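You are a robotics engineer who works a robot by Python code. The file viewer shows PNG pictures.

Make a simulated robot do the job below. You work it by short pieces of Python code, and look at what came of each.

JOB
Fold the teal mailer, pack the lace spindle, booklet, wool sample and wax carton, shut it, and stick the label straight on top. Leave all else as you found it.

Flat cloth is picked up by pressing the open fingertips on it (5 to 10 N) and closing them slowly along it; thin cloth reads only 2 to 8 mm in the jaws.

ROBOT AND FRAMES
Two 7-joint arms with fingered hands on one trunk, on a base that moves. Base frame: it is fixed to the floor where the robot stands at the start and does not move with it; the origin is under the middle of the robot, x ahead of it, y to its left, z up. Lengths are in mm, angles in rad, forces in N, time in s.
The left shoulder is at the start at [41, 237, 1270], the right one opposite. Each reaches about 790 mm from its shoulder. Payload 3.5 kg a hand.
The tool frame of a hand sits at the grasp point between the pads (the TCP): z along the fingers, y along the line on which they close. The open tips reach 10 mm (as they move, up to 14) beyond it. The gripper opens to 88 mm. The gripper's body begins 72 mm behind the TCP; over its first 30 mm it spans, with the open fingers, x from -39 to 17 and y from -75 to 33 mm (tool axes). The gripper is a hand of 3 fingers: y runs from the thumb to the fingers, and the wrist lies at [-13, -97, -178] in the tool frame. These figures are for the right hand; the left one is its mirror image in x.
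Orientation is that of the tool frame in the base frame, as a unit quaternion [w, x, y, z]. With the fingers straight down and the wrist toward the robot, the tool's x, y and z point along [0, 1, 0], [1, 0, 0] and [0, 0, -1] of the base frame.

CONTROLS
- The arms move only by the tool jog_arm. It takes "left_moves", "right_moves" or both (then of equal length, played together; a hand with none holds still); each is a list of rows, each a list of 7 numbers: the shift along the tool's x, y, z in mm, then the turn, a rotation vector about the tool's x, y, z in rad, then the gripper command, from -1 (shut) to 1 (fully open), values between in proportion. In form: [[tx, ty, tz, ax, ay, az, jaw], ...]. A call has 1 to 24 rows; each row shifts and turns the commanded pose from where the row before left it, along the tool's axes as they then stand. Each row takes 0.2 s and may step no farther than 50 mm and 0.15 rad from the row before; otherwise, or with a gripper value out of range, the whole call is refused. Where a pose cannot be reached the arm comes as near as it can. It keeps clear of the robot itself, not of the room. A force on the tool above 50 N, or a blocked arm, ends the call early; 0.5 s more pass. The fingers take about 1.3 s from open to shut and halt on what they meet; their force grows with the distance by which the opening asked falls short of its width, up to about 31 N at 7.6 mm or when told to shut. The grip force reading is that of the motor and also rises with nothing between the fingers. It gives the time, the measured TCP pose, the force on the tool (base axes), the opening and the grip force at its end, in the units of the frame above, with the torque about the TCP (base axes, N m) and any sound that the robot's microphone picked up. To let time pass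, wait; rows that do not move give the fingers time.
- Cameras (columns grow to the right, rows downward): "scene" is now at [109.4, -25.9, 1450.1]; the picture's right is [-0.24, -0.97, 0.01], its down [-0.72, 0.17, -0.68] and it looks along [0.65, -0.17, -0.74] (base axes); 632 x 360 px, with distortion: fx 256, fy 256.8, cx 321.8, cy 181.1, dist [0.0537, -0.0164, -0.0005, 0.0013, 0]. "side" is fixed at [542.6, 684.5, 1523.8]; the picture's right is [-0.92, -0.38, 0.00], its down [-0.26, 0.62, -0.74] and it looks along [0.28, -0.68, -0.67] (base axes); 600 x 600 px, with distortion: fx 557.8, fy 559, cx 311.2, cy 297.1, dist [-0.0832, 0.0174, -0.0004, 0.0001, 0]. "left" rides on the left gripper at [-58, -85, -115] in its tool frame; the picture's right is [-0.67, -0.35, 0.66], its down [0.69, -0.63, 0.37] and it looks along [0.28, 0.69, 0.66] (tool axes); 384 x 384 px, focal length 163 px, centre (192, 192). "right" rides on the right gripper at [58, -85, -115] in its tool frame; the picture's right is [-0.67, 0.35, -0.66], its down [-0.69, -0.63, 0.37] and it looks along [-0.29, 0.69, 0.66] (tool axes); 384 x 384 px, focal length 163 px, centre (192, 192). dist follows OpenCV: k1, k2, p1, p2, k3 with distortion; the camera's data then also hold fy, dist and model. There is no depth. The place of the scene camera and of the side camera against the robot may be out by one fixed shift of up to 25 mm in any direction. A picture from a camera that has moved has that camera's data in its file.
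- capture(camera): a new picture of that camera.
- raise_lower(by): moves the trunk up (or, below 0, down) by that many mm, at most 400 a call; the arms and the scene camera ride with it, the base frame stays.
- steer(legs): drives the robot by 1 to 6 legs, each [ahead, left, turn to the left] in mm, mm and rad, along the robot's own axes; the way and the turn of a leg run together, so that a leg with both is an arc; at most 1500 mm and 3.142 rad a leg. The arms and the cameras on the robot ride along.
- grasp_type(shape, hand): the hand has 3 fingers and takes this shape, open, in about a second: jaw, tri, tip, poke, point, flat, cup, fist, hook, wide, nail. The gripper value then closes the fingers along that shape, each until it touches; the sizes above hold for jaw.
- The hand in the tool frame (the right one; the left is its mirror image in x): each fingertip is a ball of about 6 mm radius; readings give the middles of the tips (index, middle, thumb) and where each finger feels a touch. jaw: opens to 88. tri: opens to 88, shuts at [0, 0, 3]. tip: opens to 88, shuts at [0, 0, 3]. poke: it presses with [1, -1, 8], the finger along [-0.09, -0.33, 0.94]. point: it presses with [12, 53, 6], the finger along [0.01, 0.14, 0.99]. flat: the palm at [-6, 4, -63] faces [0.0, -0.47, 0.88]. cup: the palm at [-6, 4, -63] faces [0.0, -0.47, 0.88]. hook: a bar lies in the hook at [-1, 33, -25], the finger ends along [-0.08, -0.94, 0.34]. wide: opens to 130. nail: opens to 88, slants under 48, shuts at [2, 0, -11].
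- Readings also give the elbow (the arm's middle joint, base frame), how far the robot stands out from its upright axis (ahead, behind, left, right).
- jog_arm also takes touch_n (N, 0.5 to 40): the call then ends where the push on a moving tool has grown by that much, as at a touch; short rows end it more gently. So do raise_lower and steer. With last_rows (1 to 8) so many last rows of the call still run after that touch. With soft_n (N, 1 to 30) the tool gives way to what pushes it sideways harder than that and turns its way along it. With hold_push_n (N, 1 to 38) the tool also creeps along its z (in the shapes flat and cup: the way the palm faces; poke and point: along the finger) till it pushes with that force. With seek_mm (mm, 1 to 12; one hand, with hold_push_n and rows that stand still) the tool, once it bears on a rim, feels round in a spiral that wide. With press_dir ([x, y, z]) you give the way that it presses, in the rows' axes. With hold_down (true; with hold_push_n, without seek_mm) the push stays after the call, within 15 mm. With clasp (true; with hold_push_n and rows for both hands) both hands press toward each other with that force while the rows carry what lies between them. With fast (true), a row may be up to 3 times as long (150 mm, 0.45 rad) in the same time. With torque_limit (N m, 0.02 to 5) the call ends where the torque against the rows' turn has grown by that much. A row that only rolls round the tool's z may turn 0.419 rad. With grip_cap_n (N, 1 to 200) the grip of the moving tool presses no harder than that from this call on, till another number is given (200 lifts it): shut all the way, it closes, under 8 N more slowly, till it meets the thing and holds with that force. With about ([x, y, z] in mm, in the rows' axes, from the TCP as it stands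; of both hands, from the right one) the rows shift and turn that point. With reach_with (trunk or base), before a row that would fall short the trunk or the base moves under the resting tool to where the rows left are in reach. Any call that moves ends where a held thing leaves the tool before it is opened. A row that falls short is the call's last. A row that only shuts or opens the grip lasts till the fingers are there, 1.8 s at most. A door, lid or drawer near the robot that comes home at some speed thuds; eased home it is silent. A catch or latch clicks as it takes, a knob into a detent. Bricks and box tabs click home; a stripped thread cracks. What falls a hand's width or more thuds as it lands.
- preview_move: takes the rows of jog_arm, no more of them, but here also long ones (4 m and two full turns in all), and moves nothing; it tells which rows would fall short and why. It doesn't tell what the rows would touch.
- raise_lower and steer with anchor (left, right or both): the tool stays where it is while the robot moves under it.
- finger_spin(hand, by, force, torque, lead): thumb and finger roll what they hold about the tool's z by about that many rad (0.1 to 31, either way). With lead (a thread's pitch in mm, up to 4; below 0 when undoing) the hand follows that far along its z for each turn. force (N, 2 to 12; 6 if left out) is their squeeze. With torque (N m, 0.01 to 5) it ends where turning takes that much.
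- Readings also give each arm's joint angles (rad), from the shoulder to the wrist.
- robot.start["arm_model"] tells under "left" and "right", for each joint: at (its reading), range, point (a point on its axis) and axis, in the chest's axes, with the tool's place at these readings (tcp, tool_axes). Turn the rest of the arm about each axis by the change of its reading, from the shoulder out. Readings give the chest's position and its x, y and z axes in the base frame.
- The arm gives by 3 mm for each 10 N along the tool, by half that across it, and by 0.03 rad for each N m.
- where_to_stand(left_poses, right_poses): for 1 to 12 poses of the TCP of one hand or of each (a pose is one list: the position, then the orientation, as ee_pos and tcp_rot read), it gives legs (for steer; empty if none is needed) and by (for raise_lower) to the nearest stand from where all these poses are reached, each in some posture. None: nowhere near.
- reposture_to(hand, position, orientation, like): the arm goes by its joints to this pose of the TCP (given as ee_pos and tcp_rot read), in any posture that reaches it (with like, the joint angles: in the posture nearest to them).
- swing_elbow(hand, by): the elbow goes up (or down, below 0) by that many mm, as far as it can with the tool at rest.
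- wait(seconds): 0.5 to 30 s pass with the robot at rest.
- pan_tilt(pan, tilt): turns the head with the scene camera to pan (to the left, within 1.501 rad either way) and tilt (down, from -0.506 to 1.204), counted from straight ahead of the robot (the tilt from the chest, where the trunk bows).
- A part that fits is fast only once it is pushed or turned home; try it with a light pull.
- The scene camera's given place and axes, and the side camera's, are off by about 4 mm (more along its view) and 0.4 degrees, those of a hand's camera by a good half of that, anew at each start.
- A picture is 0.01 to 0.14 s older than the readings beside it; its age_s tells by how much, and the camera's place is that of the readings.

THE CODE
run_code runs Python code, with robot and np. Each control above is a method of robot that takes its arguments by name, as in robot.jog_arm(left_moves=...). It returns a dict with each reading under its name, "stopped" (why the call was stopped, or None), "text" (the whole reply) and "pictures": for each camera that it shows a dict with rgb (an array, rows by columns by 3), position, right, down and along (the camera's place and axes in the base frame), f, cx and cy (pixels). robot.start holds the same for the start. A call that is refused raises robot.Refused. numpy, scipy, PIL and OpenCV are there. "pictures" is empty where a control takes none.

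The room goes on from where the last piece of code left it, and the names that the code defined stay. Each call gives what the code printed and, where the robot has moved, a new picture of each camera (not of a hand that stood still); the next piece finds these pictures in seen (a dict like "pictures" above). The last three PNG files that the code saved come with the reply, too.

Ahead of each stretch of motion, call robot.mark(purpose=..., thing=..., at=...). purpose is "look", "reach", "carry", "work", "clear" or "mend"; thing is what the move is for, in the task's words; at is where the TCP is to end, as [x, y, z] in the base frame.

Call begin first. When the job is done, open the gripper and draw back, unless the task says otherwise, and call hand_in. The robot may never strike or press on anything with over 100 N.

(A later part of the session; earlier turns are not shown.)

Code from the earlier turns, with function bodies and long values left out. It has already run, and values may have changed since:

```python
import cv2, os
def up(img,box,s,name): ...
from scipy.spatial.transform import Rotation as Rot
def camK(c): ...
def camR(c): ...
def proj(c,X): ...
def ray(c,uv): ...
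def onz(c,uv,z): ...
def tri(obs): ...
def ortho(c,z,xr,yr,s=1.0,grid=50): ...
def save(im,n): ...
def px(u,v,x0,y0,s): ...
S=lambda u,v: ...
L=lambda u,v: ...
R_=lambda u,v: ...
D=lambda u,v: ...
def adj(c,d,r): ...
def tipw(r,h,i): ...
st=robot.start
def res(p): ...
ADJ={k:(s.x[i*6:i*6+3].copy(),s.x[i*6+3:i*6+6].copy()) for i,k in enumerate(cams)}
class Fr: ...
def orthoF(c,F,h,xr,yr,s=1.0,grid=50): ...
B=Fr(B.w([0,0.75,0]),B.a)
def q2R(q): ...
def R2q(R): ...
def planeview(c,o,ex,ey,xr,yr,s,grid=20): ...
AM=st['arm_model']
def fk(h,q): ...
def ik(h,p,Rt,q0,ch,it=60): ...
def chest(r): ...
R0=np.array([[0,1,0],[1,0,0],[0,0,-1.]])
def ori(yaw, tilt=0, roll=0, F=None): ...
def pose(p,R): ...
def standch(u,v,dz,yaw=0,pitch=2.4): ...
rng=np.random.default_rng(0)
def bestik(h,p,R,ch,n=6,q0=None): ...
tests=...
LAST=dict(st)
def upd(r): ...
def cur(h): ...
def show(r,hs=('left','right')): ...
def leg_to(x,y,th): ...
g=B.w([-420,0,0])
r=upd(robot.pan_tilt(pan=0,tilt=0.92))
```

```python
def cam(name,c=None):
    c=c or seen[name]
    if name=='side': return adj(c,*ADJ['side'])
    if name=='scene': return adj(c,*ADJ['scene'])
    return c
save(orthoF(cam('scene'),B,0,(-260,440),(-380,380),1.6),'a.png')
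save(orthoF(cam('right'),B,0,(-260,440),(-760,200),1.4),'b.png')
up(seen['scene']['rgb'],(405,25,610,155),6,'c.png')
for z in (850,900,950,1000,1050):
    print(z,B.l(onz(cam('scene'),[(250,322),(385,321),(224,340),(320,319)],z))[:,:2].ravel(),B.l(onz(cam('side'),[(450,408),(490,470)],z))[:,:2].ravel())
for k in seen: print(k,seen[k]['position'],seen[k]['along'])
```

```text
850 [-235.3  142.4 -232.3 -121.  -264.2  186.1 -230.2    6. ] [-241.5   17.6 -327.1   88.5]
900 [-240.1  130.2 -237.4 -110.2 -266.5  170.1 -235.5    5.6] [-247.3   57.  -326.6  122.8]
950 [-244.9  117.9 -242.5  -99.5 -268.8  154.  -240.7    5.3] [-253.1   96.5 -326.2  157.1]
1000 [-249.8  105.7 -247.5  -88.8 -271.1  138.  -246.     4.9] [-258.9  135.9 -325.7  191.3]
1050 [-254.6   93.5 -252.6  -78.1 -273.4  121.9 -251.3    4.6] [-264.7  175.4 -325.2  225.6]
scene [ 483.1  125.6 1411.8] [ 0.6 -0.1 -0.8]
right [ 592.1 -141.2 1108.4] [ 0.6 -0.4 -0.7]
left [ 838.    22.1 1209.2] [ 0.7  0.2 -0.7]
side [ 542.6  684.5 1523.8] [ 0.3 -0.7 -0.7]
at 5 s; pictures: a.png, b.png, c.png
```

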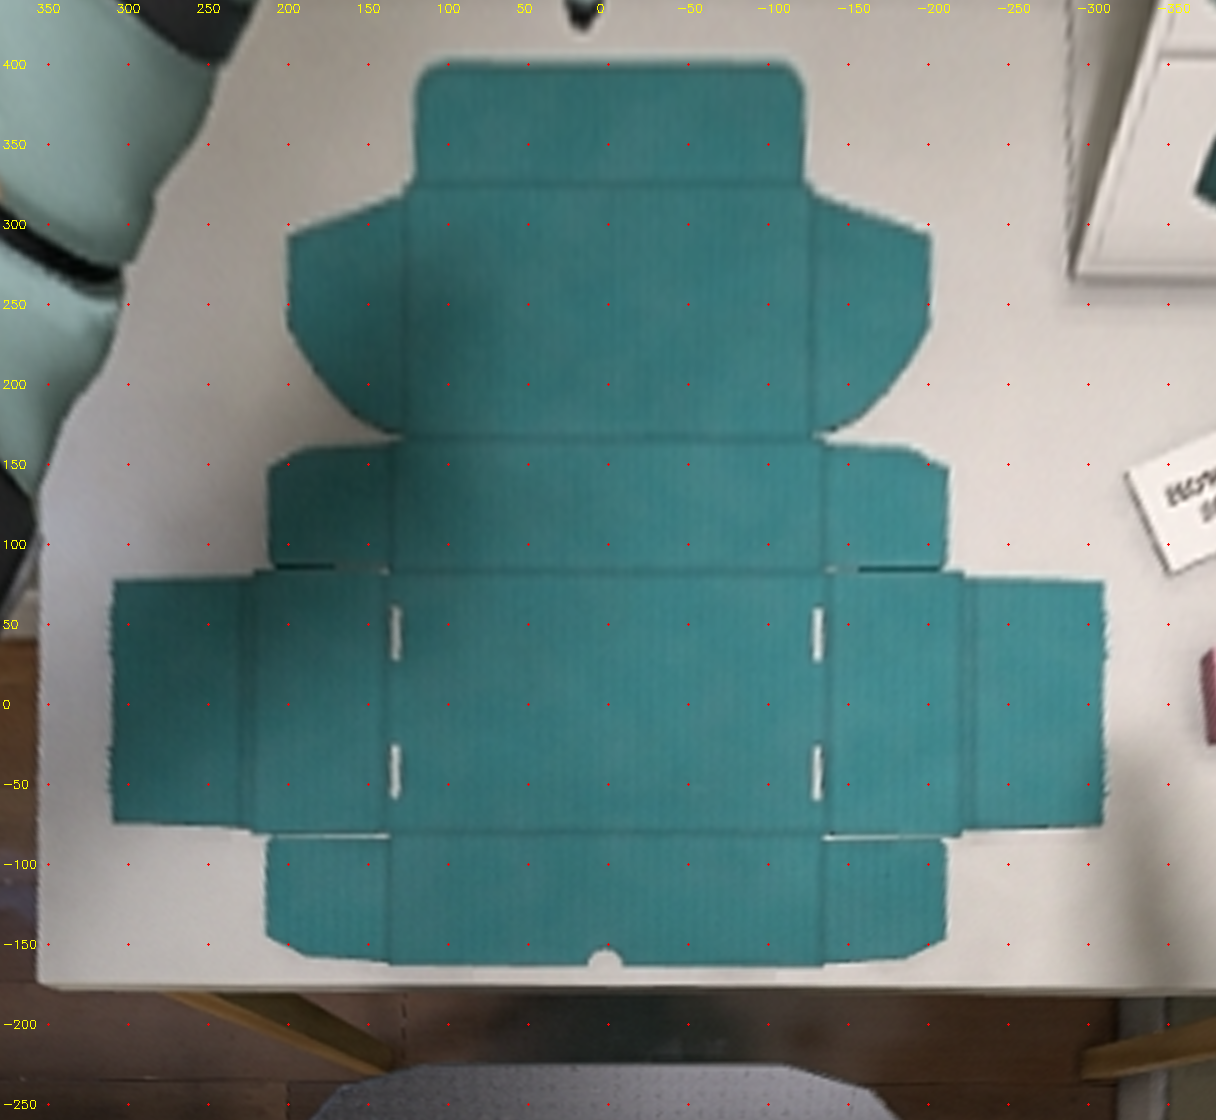

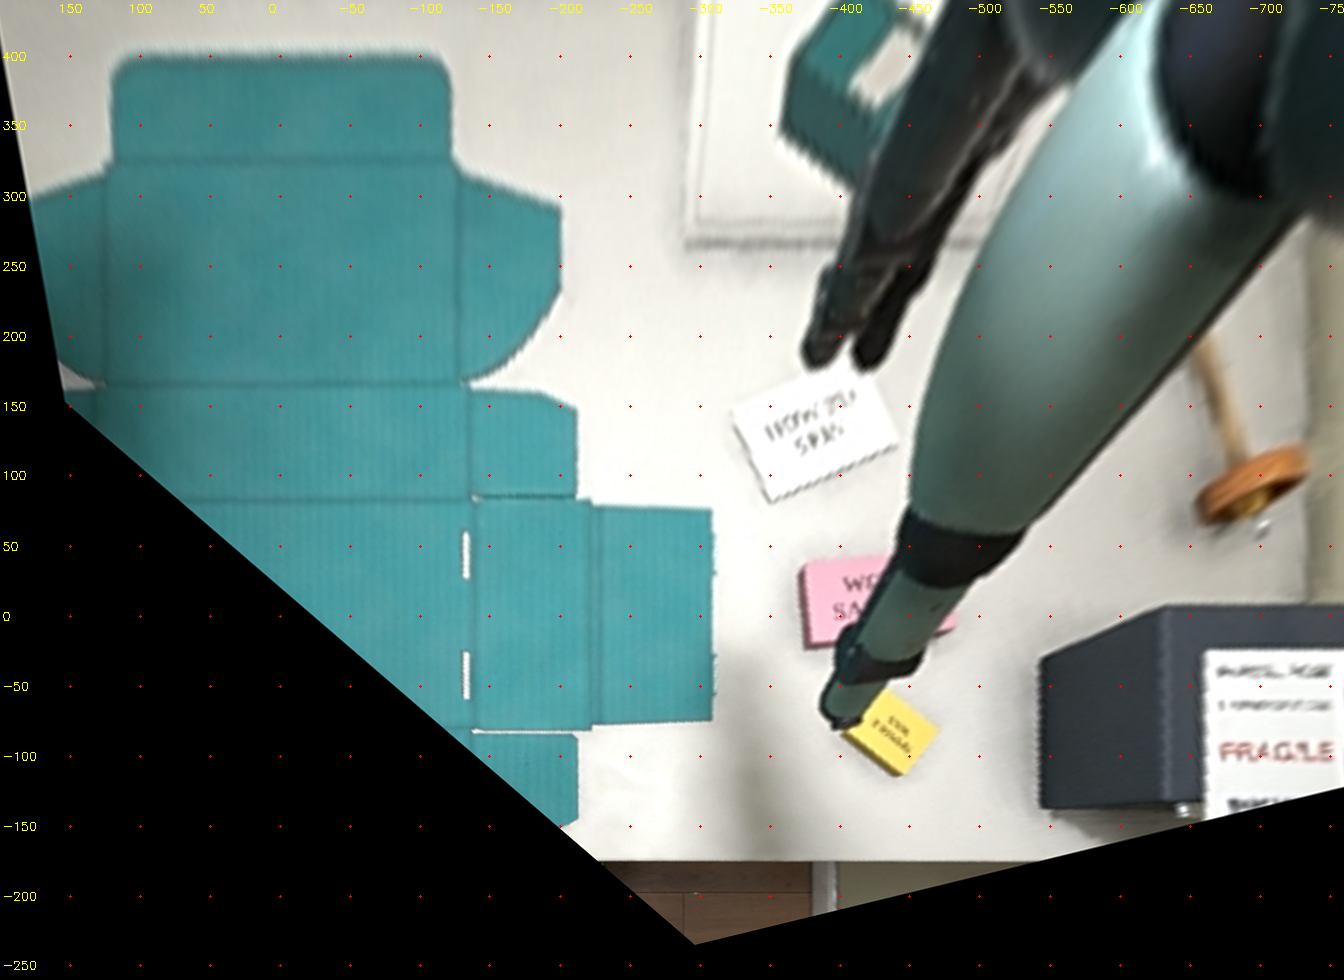

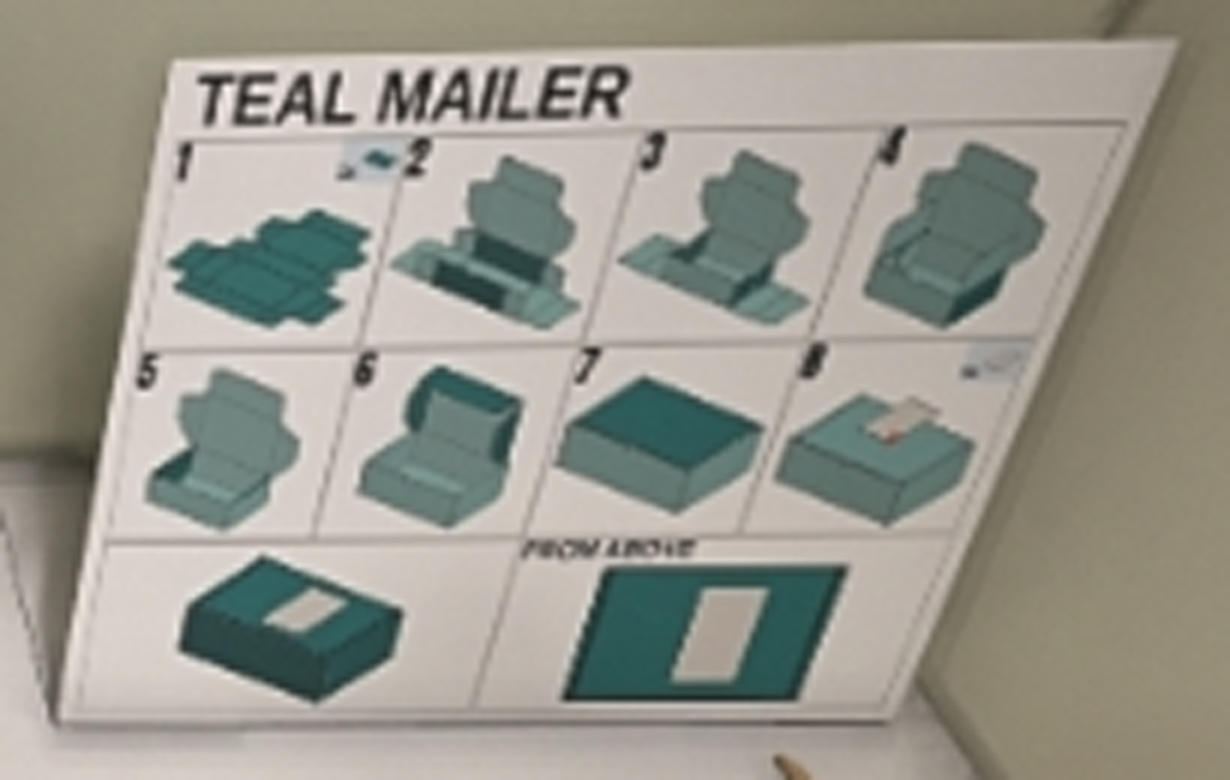

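```python
from scipy.spatial.transform import Slerp
B=Fr(B.w([1,0,0]),B.a)
JAW={'left':1.0,'right':1.0}
def jw(mm,full=88.): return float(np.clip(2*mm/full-1,-1,1))
def dense(p0,R0_,j0,wps,blend):
    # wps: list of (pos world, R, jaw or None); dense path with rounded corners
    Ps=[np.array(p0,float)];Rs=[R0_];Js=[j0]
    for p,R,j in wps:
        Ps.append(np.array(p,float));Rs.append(R if R is not None else Rs[-1]);Js.append(Js[-1] if j is None else j)
    Ps=np.array(Ps);rot=Rot.from_matrix(np.array(Rs))
    seg=np.array([max(np.linalg.norm(Ps[i+1]-Ps[i]),(rot[i].inv()*rot[i+1]).magnitude()*330,abs(Js[i+1]-Js[i])*40,1e-3) for i in range(len(Ps)-1)])
    s=np.r_[0,np.cumsum(seg)];ss=np.linspace(0,s[-1],400)
    Pd=np.stack([np.interp(ss,s,Ps[:,k]) for k in range(3)],1);Jd=np.interp(ss,s,Js)
    Q=Slerp(s,rot)(np.clip(ss,0,s[-1])).as_quat()
    for i in range(1,len(Q)):
        if Q[i]@Q[i-1]<0:Q[i]*=-1
    if blend>0 and len(Ps)>2:
        w=int(min(150,blend/(ss[1]-ss[0])))
        if w>0:
            def sm(A):
                E=np.concatenate([2*A[0]-A[w:0:-1],A,2*A[-1]-A[-2:-w-2:-1]])
                k=np.ones(2*w+1)/(2*w+1)
                return np.stack([np.convolve(E[:,c],k,'valid') for c in range(A.shape[1])],1)
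            Pd=sm(Pd);Q=sm(Q)
    return ss,Pd,Q/np.linalg.norm(Q,axis=1)[:,None],Jd
def sample(D_,n,ease=True):
    ss,Pd,Q,Jd=D_
    v=np.ones(n)
    if ease and n>=5: v[0]=.5;v[-1]=.35;v[-2]=.75
    elif ease and n>=3: v[-1]=.6
    t=np.cumsum(v)/v.sum()*ss[-1];out=[]
    for x in t:
        q=np.array([np.interp(x,ss,Q[:,c]) for c in range(4)])
        out.append((np.array([np.interp(x,ss,Pd[:,c]) for c in range(3)]),Rot.from_quat(q).as_matrix(),float(np.interp(x,ss,Jd))))
    return out
def torows(p,R,poses):
    rows=[]
    for p1,R1,j in poses:
        rows.append([float(a) for a in np.r_[R.T@(p1-p),Rot.from_matrix(R.T@R1).as_rotvec(),np.clip(j,-1,1)]]);p,R=p1,R1
    return rows
def plan(left=None,right=None,step=40,blend=25,ease=True,n=None,start=None):
    W={h:w for h,w in(('left',left),('right',right)) if w}
    S0={h:(start[h] if start and h in start else cur(h)) for h in W}
    Ds={h:dense(*S0[h],JAW[h],w,blend) for h,w in W.items()}
    n=n or 1
    while True:
        PS={h:sample(Ds[h],n,ease) for h in W};RW={h:torows(*S0[h],PS[h]) for h in W}
        A=np.array(sum(RW.values(),[]))
        if np.linalg.norm(A[:,:3],axis=1).max()<=step and np.linalg.norm(A[:,3:6],axis=1).max()<=min(0.145,step/200): break
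        n+=1
    return RW,PS
def check(RW,PS,every=3,prev=True):
    ch=chest(LAST)
    for h in PS:
        q=np.array(LAST[h+'_joint angles'])
        for i,(p,R,j) in enumerate(PS[h]):
            q,ep,er,pts=ik(h,p,R,q,ch)
            if i%every==every-1 or i==len(PS[h])-1 or ep>3:
                print(h,i,'tcp',B.l(p),'err %.0f'%ep,'q',np.round(q*57.3),'elb',B.l(pts[3]),'wr',B.l(pts[5]))
    if prev:
        n=len(next(iter(RW.values())))
        if n<=24: print(robot.preview_move(**{h+'_moves':RW[h] for h in RW})['text'])
        else:
            k=int(np.ceil(n/24));idx=list(range(k-1,n-1,k))+[n-1]
            print(robot.preview_move(**{h+'_moves':torows(*cur(h),[PS[h][i] for i in idx]) for h in RW})['text'])
def run(RW,quiet=False,**kw):
    n=len(next(iter(RW.values())));k=int(np.ceil(n/24));m=int(np.ceil(n/k))
    for a in range(0,n,m):
        r=upd(robot.jog_arm(**{h+'_moves':RW[h][a:a+m] for h in RW},**kw))
        for h in RW: JAW[h]=RW[h][a:a+m][-1][6]
        if not quiet or r['stopped']: show(r,list(RW))
        if r['stopped']: break
    return r
def go(left=None,right=None,step=40,blend=25,ease=True,n=None,quiet=False,start=None,**kw):
    RW,PS=plan(left,right,step,blend,ease,n,start);return run(RW,quiet,**kw)
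def mark(p,t,at): robot.mark(purpose=p,thing=t,at=[float(a) for a in at])
def still(h,n): return [[0,0,0,0,0,0,JAW[h]] for _ in range(n)]
Lw=[(B.w([40,10,110]),ori(-35),1),(B.w([10,10,16]),ori(-45),1)]
Rw=[(B.w([122,-205,45]),ori(80,15),jw(36))]
RW,PS=plan(Lw,Rw);print(len(RW['left']));check(RW,PS)
```

```text
12
left 2 tcp [109.1   8.1 228.4] err 0 q [  56.   16.  -36.   95.   62. -116.   81.] elb [-117.5  258.7  276.9] wr [ 17.2  40.4 406.5]
left 5 tcp [ 65.1   9.3 153. ] err 0 q [ 46.  20. -42. 102.  57. -99.  64.] elb [-155.1  296.7  236.1] wr [-15.7  64.  331. ]
left 8 tcp [28.6 10.  74.2] err 0 q [ 37.  24. -48. 102.  51. -81.  47.] elb [-191.   320.8  209.8] wr [-38.9  80.6 252.2]
left 11 tcp [10. 10. 16.] err 0 q [ 34.  24. -53.  96.  47. -68.  36.] elb [-209.7  326.2  197.5] wr [-49.6  87.6 194. ]
right 2 tcp [ -27.5 -282.9  156.3] err 0 q [  2.  49.  -2. 130.  72. -87.  41.] elb [-360.  -465.9  233.2] wr [-122.3 -335.2  328. ]
right 5 tcp [  27.9 -254.1  115.1] err 0 q [ 11.  45.  -9. 110.  84. -75.   3.] elb [-313.5 -443.8  220.6] wr [ -48.3 -349.1  277.5]
right 8 tcp [  83.2 -225.2   73.9] err 0 q [ 26.  37. -14.  82. 104. -79. -34.] elb [-241.6 -402.2  219. ] wr [  41.2 -352.1  226.7]
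right 11 tcp [ 122. -205.   45.] err 0 q [ 40.  29. -16.  52. 114. -90. -58.] elb [-172.9 -350.1  240.1] wr [ 110.3 -344.8  191.7]
every row is in reach
left fingertips at the last pose, as now bent (base frame): [[821.0, 49.0, 818.0], [833.0, 57.0, 817.0], [766.0, 132.0, 819.0]]
right fingertips at the last pose, as now bent (base frame): [[884.0, -90.0, 859.0], [898.0, -94.0, 859.0], [858.0, -183.0, 835.0]]
at 5 s; pictures: scene, side
```

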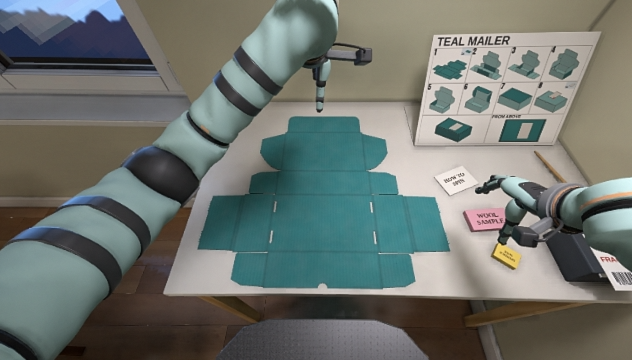

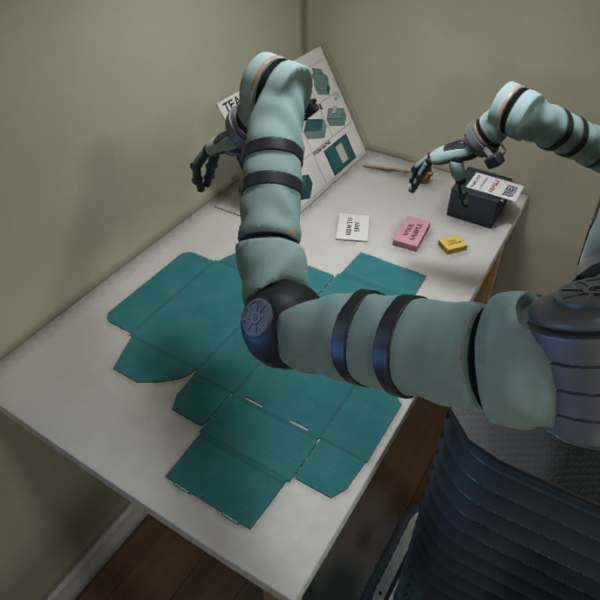

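```python
mark('reach','teal mailer: base and right back ear',B.w([122,-205,30]))
r=upd(robot.grasp_type(shape='nail',hand='right'));print(r['right_fingertips']);show(r,['right'])
r=go(Lw,[(B.w([122,-205,30]),ori(80,15),jw(36))])
print(r['right_fingertips'])
mark('work','teal mailer: hold the base down',B.w([10,10,8]))
r=upd(robot.jog_arm(left_moves=still('left',5),hold_push_n=14,hold_down=True));print(r['text'])
```

```text
[[0.2, 47.6, 1.7], [-8.2, -3.2, -37.9], [-0.4, -50.6, 0.7]]
t 6.2 stopped None
  >> stops so far: 1
  right B [ -73.7 -307.   190.7] F [0.7 0.2 0.6] w 85.9 gf 0.0 elb [-375.5 -486.9  263.4] q [  -2.   56.    2.  144.   74. -106.   74.]
t 9.7 stopped None
  >> left joints allow a turn about the tool's z of: [2.443, -1.047]
  >> right joints allow a turn about the tool's z of: [3.665, -0.349]
  >> stops so far: 1
  left B [10.4 12.4 15. ] F [0.1 0.7 0.5] w 87.8 gf 0.2 elb [-215.4  327.8  195.9] q [ 33.  24. -52.  97.  46. -69.  37.]
  right B [ 119.8 -205.3   30.1] F [ 0.5 -0.4 -0.6] w 35.9 gf 0.1 elb [-176.7 -347.4  236.4] q [ 39.  28. -15.  50. 113. -90. -61.]
[[0.9, 24.1, -9.7], [-7.5, -2.9, -40.0], [0.0, -25.2, -11.6]]
t: 11.2
left_ee_pos: [796.7, 91.1, 810.6]
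left_tcp_rot: [0.009, 0.948, 0.317, 0.006]
left_contact_force: [-2.1, 2.4, 16.5]
left_mean force: [-0.62, 1.32, 9.26]
left_still pressing with: 14
left_torque: [-0.51, -0.52, 0.12]
left_grip_width: 87.7
left_finger_force: 0.2
left_shape: jaw
left_fingertips: [[-4.9, 48.7, 1.5], [9.3, 50.2, 2.2], [-0.5, -50.3, 1.3]]
left_touch: [-, [6.9, 51.3, 9.5], [-0.5, -50.2, 7.1]]
left_joint angles: [0.56, 0.421, -0.916, 1.674, 0.771, -1.147, 0.614]
left_elbow: [619.6, 436.9, 997.5]
right_ee_pos: [872.4, -138.1, 833.4]
right_tcp_rot: [0.02, 0.157, 0.979, 0.128]
right_contact_force: [-0.4, 0.0, -0.8]
right_mean force: [0.21, -0.13, -0.09]
right_torque: [-0.02, 0.0, 0.02]
right_grip_width: 36.2
right_finger_force: 0.0
right_shape: nail
right_fingertips: [[0.9, 24.1, -9.7], [-7.5, -2.9, -40.0], [1.1, -24.8, -10.6]]
right_joint angles: [0.691, 0.483, -0.26, 0.871, 1.977, -1.562, -1.061]
right_elbow: [561.1, -236.3, 1040.6]
left joints allow a turn about the tool's z of: [2.269, -1.047]
trunk travel left (down, up): [-311.0, 144.0]
robot x, y, heading: [374.9, 141.4, -0.147]
stands out: [572.0, 254.0, 396.0, 417.0]
chest position: [361.8, 144.9, 1235.1]
chest axes: [[0.9881, -0.1431, -0.0564], [0.1433, 0.9897, 0.0001], [0.0558, -0.0081, 0.9984]]
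head pan, tilt: [-0.002, 0.922]
stops so far: 1
at 11 s; pictures: scene, right, left, side
```

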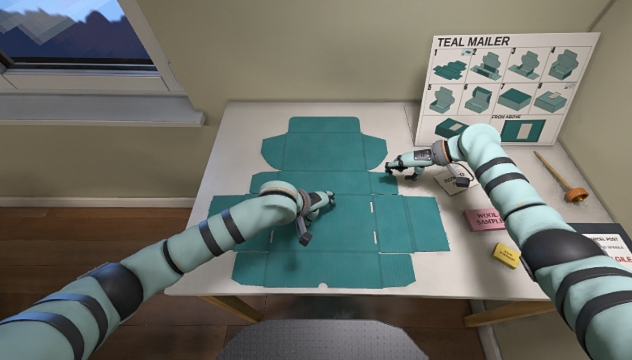

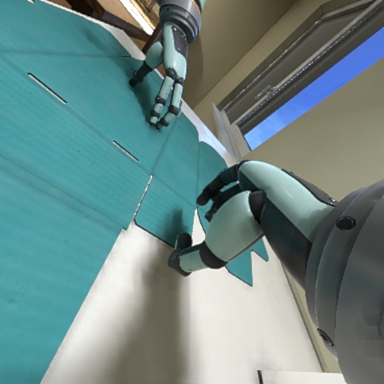

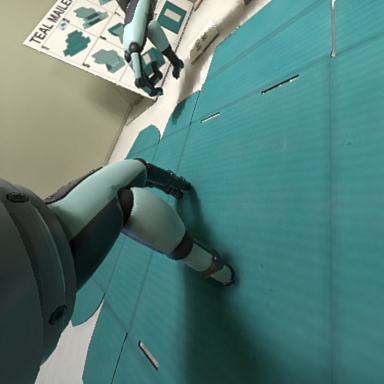

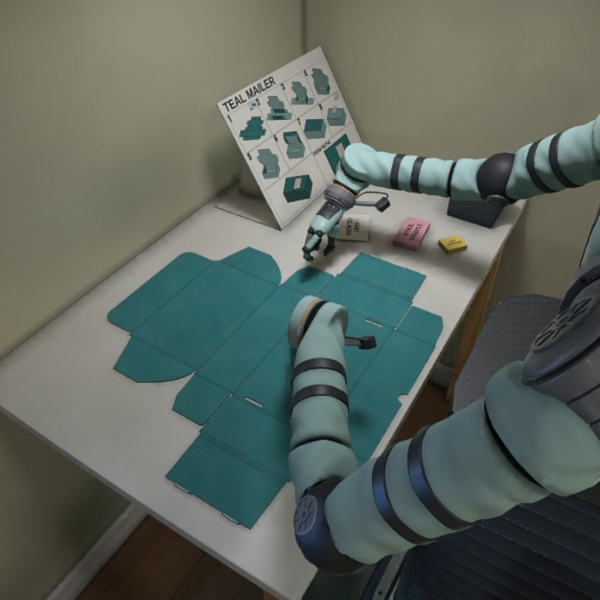

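```python
up(seen['right']['rgb'],(110,150,280,300),7,'a.png')
up(seen['left']['rgb'],(100,0,230,130),8,'b.png')
save(orthoF(cam('right'),B,0,(20,220),(-300,-80),4,25),'c.png')
def tips(h):
    p,R=cur(h);return B.l(p+np.array(LAST[h+'_fingertips'])@R.T)
print(tips('right'))
```

```text
[[ 121.1 -183.4   46.4]
 [ 123.6 -218.3   68.8]
 [ 112.8 -230.2   34.7]]
at 11 s; pictures: a.png, b.png, c.png
```

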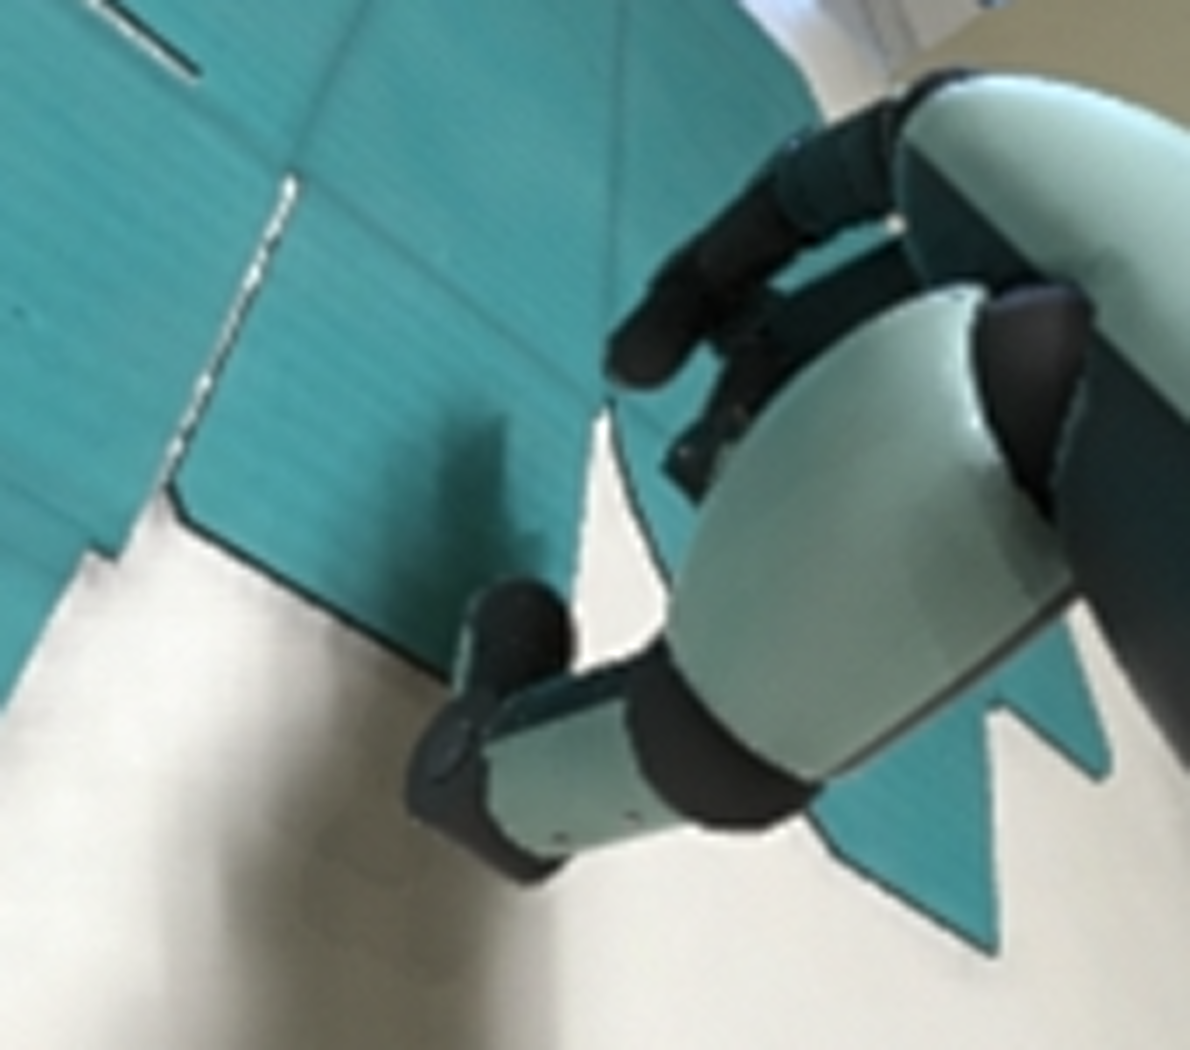

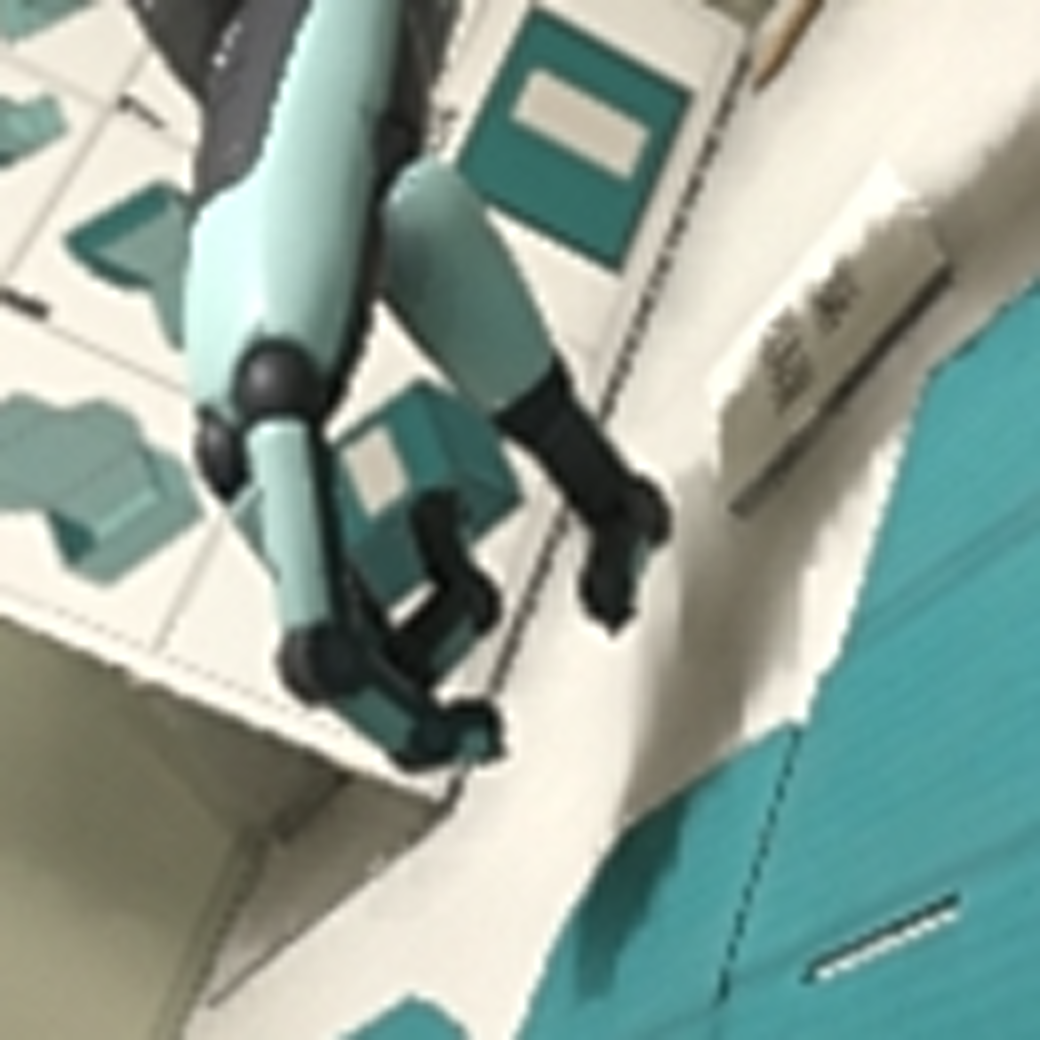

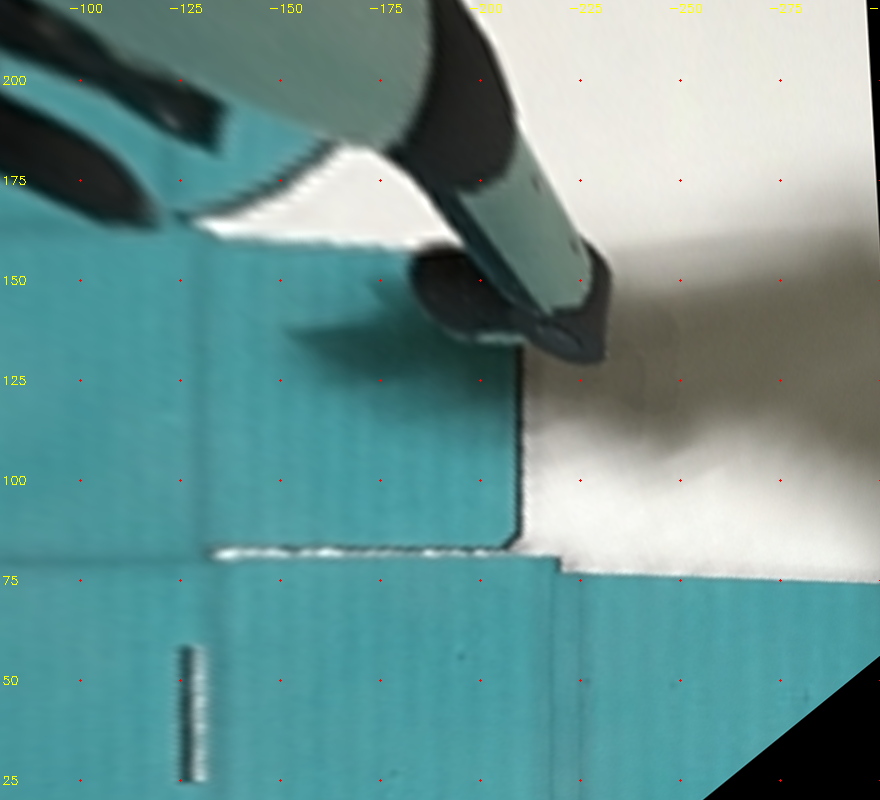

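```python
cl,cr=cam('left'),cam('right');p,R=cur('right')
def onplane(c,uv,o,n):
    v=ray(c,uv);t=((np.array(o)-c['position'])@n)/(v@n);return c['position']+v*t[:,None]
Lp=lambda u,v:px(u,v,100,0,8);Rp=lambda u,v:px(u,v,110,150,7)
for nm,a,b in[('ip',Lp(638,510),Rp(480,780)),('tip',Lp(608,595),Rp(522,630)),('itip',Lp(478,728),Rp(645,350))]:
    X,e=tri([(cl,a),(cr,b)]);print(nm,(X-p)@R,B.l(X),e)
for nm,a in[('ip',Lp(638,510)),('tip',Lp(608,595)),('nail',Lp(613,633)),('itip',Lp(478,728)),('idip',Lp(410,740)),('ipip',Lp(320,660)),('imcp',Lp(278,380)),('tmcp',Lp(530,400))]:
    X=onplane(cl,[a],p,R[:,0])[0];print(nm,(X-p)@R,B.l(X))
save(planeview(cl,p,-R[:,1],R[:,2],(-70,90),(-120,30),6,10),'a.png')
```

```text
ip [  1.6 -42.  -19.6] [ 109.1 -248.8   39. ] [np.float64(0.19984480051303805), np.float64(0.19984480051262474)]
tip [  0.7 -22.7 -12.7] [ 113.5 -228.8   37.3] [np.float64(0.6370134746165746), np.float64(0.637013474616448)]
itip [  0.7  24.8 -12.2] [ 121.2 -183.4   49.1] [np.float64(0.28474502903587007), np.float64(0.2847450290356977)]
ip [  0.  -43.8 -19.4] [ 110.3 -250.7   38.3]
tip [ -0.  -24.  -12.2] [ 113.9 -230.    36.5]
nail [ -0.  -19.7  -6.5] [ 114.9 -224.5   32.1]
itip [  0.   24.  -11.9] [ 121.8 -184.2   48.6]
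idip [ -0.   39.  -18.7] [ 124.  -171.6   59. ]
ipip [  0.   44.7 -37.7] [ 124.1 -171.1   78.8]
imcp [ -0.   16.4 -71.6] [ 118.  -206.6  104.2]
tmcp [ -0.  -32.9 -45.8] [ 111.  -247.    66.7]
at 11 s; pictures: a.png
```

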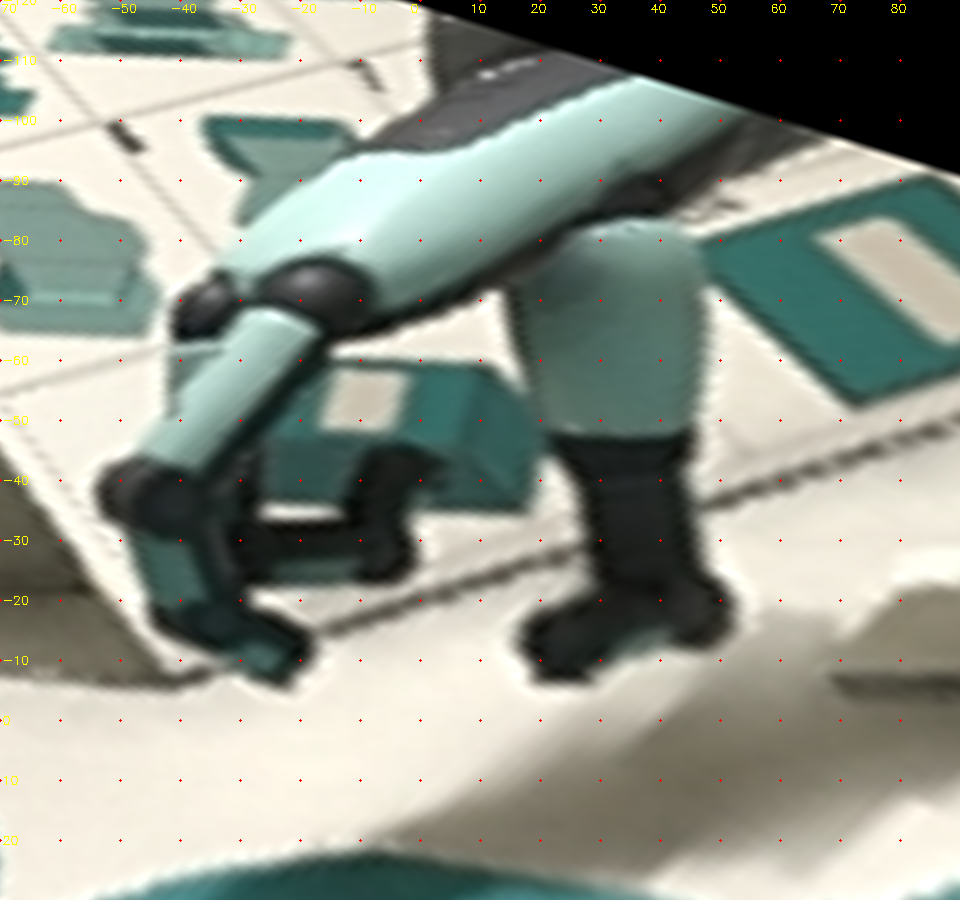

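```python
NAIL=np.array([0.8,-20.5,-5.0])
def at(ptB,R,off,F=None): return (F or B).w(ptB)-R@np.array(off,float)
def where(h,off,F=None):
    p,R=cur(h);return (F or B).l(p+R@np.array(off,float))
def lin(h,dB,n,F=None):
    p,R=cur(h);d=R.T@(F or B).d(dB)/n
    return [[float(d[0]),float(d[1]),float(d[2]),0,0,0,JAW[h]] for _ in range(n)]
def tdir(h,dB,F=None):
    d=cur(h)[1].T@(F or B).d(dB);return [float(a) for a in d/np.linalg.norm(d)]
def jog(h,rows,**kw):
    r=upd(robot.jog_arm(**{h+'_moves':rows},**kw));JAW[h]=rows[-1][6];show(r,[h]);return r
Re=ori(88,8)
mark('reach','teal mailer: right back ear',at([120,-212,-2.5],Re,NAIL))
go(right=[(at([120,-220,4],Re,NAIL),Re,None)],step=15)
print(where('right',NAIL))
r=jog('right',lin('right',[0,0,-10],10),touch_n=1.5)
print(where('right',NAIL),r['right_fingertips'])
```

```text
t 12.8 stopped None
  >> right joints allow a turn about the tool's z of: [3.491, 0.0]
  >> stops so far: 1
  right B [ 123.3 -199.5    2.3] F [-0.7 -0.3  0.1] w 36.2 gf 0.0 elb [-143.2 -316.4  257.6] q [ 47.  24. -19.  35. 109. -92. -69.]
[ 121.6 -220.5    4.4]
t 15.0 stopped stopped in row 8 (right hand): the force on the tool changed by as much as was asked; the commanded pose now lies on the row's line, as far along as the tool got
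  >> right joints allow a turn about the tool's z of: [3.491, 0.0]
  >> stops so far: 1
  >> stopped in row 8 (right hand): the force on the tool changed by as much as was asked; the commanded pose now lies on the row's line, as far along as the tool got
  right B [ 123.5 -198.3   -2.8] F [ 0.2 -0.8  0.7] w 36.2 gf 0.1 elb [-138.7 -305.9  256.6] q [ 48.  23. -18.  32. 109. -91. -72.]
     right_touch [None, None, [0.0, -25.5, -4.7]]
[ 121.8 -219.2   -0.7] [[0.9, 24.1, -9.7], [-7.5, -2.9, -40.0], [-0.2, -25.4, -11.5]]
at 15 s; pictures: scene, right, side
```

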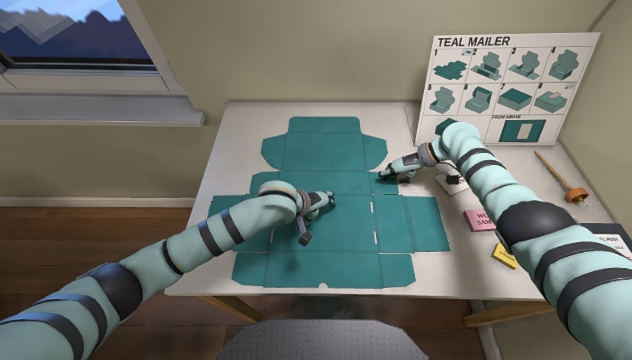

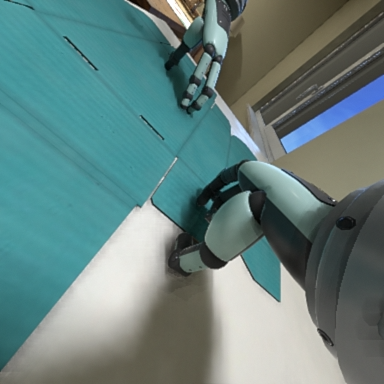

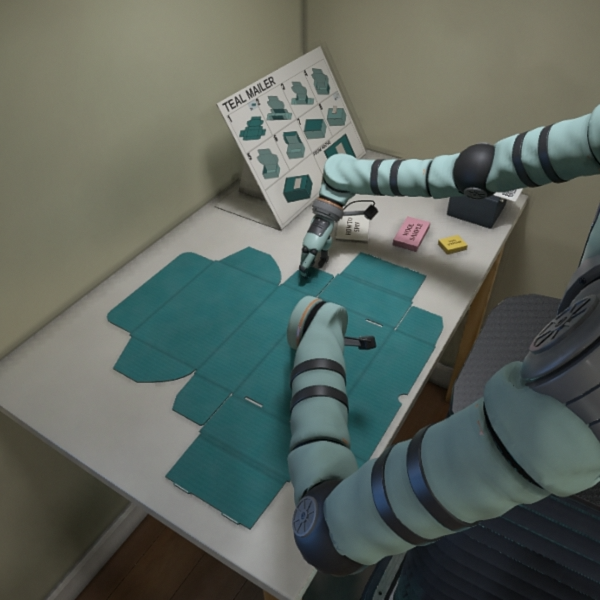

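```python
mark('work','teal mailer: get the nail under the right back ear',at([120,-210,-1],Re,NAIL))
r=jog('right',lin('right',[0,12,0],10)+still('right',0),touch_n=4)
print(where('right',NAIL),r['right_fingertips'],r['right_torque'])
show(r,['left'])
```

```text
t 17.1 stopped stopped in row 8 (right hand): the force on the tool changed by as much as was asked; the commanded pose now lies on the row's line, as far along as the tool got
  >> right joints allow a turn about the tool's z of: [3.491, 0.0]
  >> stops so far: 1
  >> stopped in row 8 (right hand): the force on the tool changed by as much as was asked; the commanded pose now lies on the row's line, as far along as the tool got
  right B [ 124.  -191.4   -4.2] F [ 0.7 -0.5  1.5] w 35.9 gf 0.1 elb [-140.4 -306.9  256.4] q [ 48.  23. -19.  33. 108. -91. -71.]
     right_touch [None, None, [0.2, -23.1, -6.4]]
[ 122.3 -212.4   -2.1] [[0.9, 24.1, -9.7], [-7.5, -2.9, -40.0], [1.7, -25.3, -10.7]] [0.02, 0.0, 0.0]
t 17.1 stopped stopped in row 8 (right hand): the force on the tool changed by as much as was asked; the commanded pose now lies on the row's line, as far along as the tool got
  >> right joints allow a turn about the tool's z of: [3.491, 0.0]
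  >> stops so far: 1
  >> stopped in row 8 (right hand): the force on the tool changed by as much as was asked; the commanded pose now lies on the row's line, as far along as the tool got
  left B [10.3 11.9  8.1] F [-1.5  3.2 13.3] w 85.6 gf 0.0 elb [-219.3  327.2  192.4] q [ 32.  24. -52.  96.  45. -66.  35.]
     left_touch [None, [7.7, 51.6, 8.5], [0.0, -49.6, 6.7]]
at 17 s; pictures: scene, right, side
```

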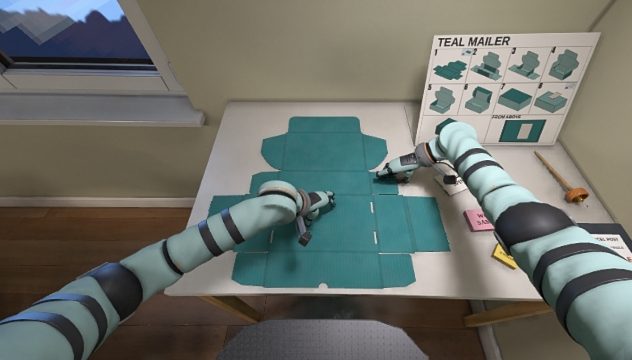

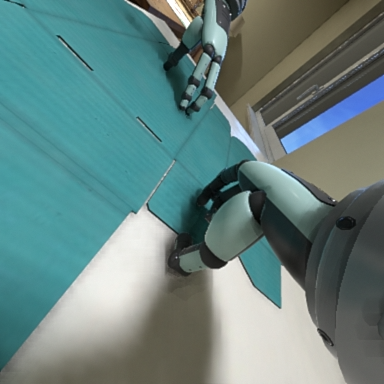

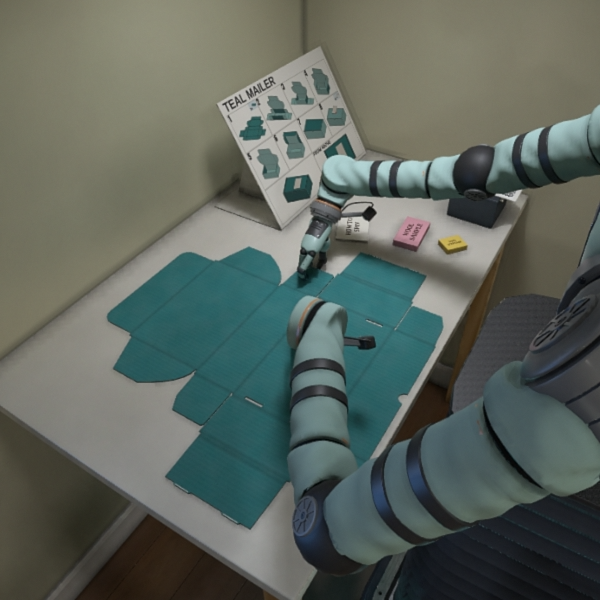

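```python
half=[(-165,0),(-165,134.5),(-160,188),(-147,212),(-88,212),(-85,209),(-85,136),(-83,136),(-83,222),(-79,222),(-76,308),(76,308),(79,222),(83,222),(83,136),(85,136),(85,209),(88,212),(146,212),(159,188),(163,134.5),(165,126.5),(168,140),(177,157),(197,176),(233,201),(291,201),(317,126.5),(324,126.5),(324,122),(383,122),(396,116),(401,103),(401,0)]
OUT=np.array(half+[(u,-v) for u,v in half[::-1]],float)
def draw_out(im,xr,yr,s,pts=OUT,col=(255,128,0)):
    q=np.c_[(yr[1]-pts[:,1])*s,(xr[1]-pts[:,0])*s]
    cv2.polylines(im,[np.round(q*8).astype(np.int32)],False,col,1,cv2.LINE_AA,3);return im
xr,yr=(-200,420),(-340,340)
save(draw_out(orthoF(cam('scene'),B,0,xr,yr,1.8),xr,yr,1.8),'a.png')
up(seen['right']['rgb'],(130,190,230,290),10,'b.png')
cl=robot.capture(camera='left')['pictures']['left']
up(cl['rgb'],(110,40,230,160),9,'c.png')
```

```text
at 17 s; pictures: a.png, b.png, c.png
```

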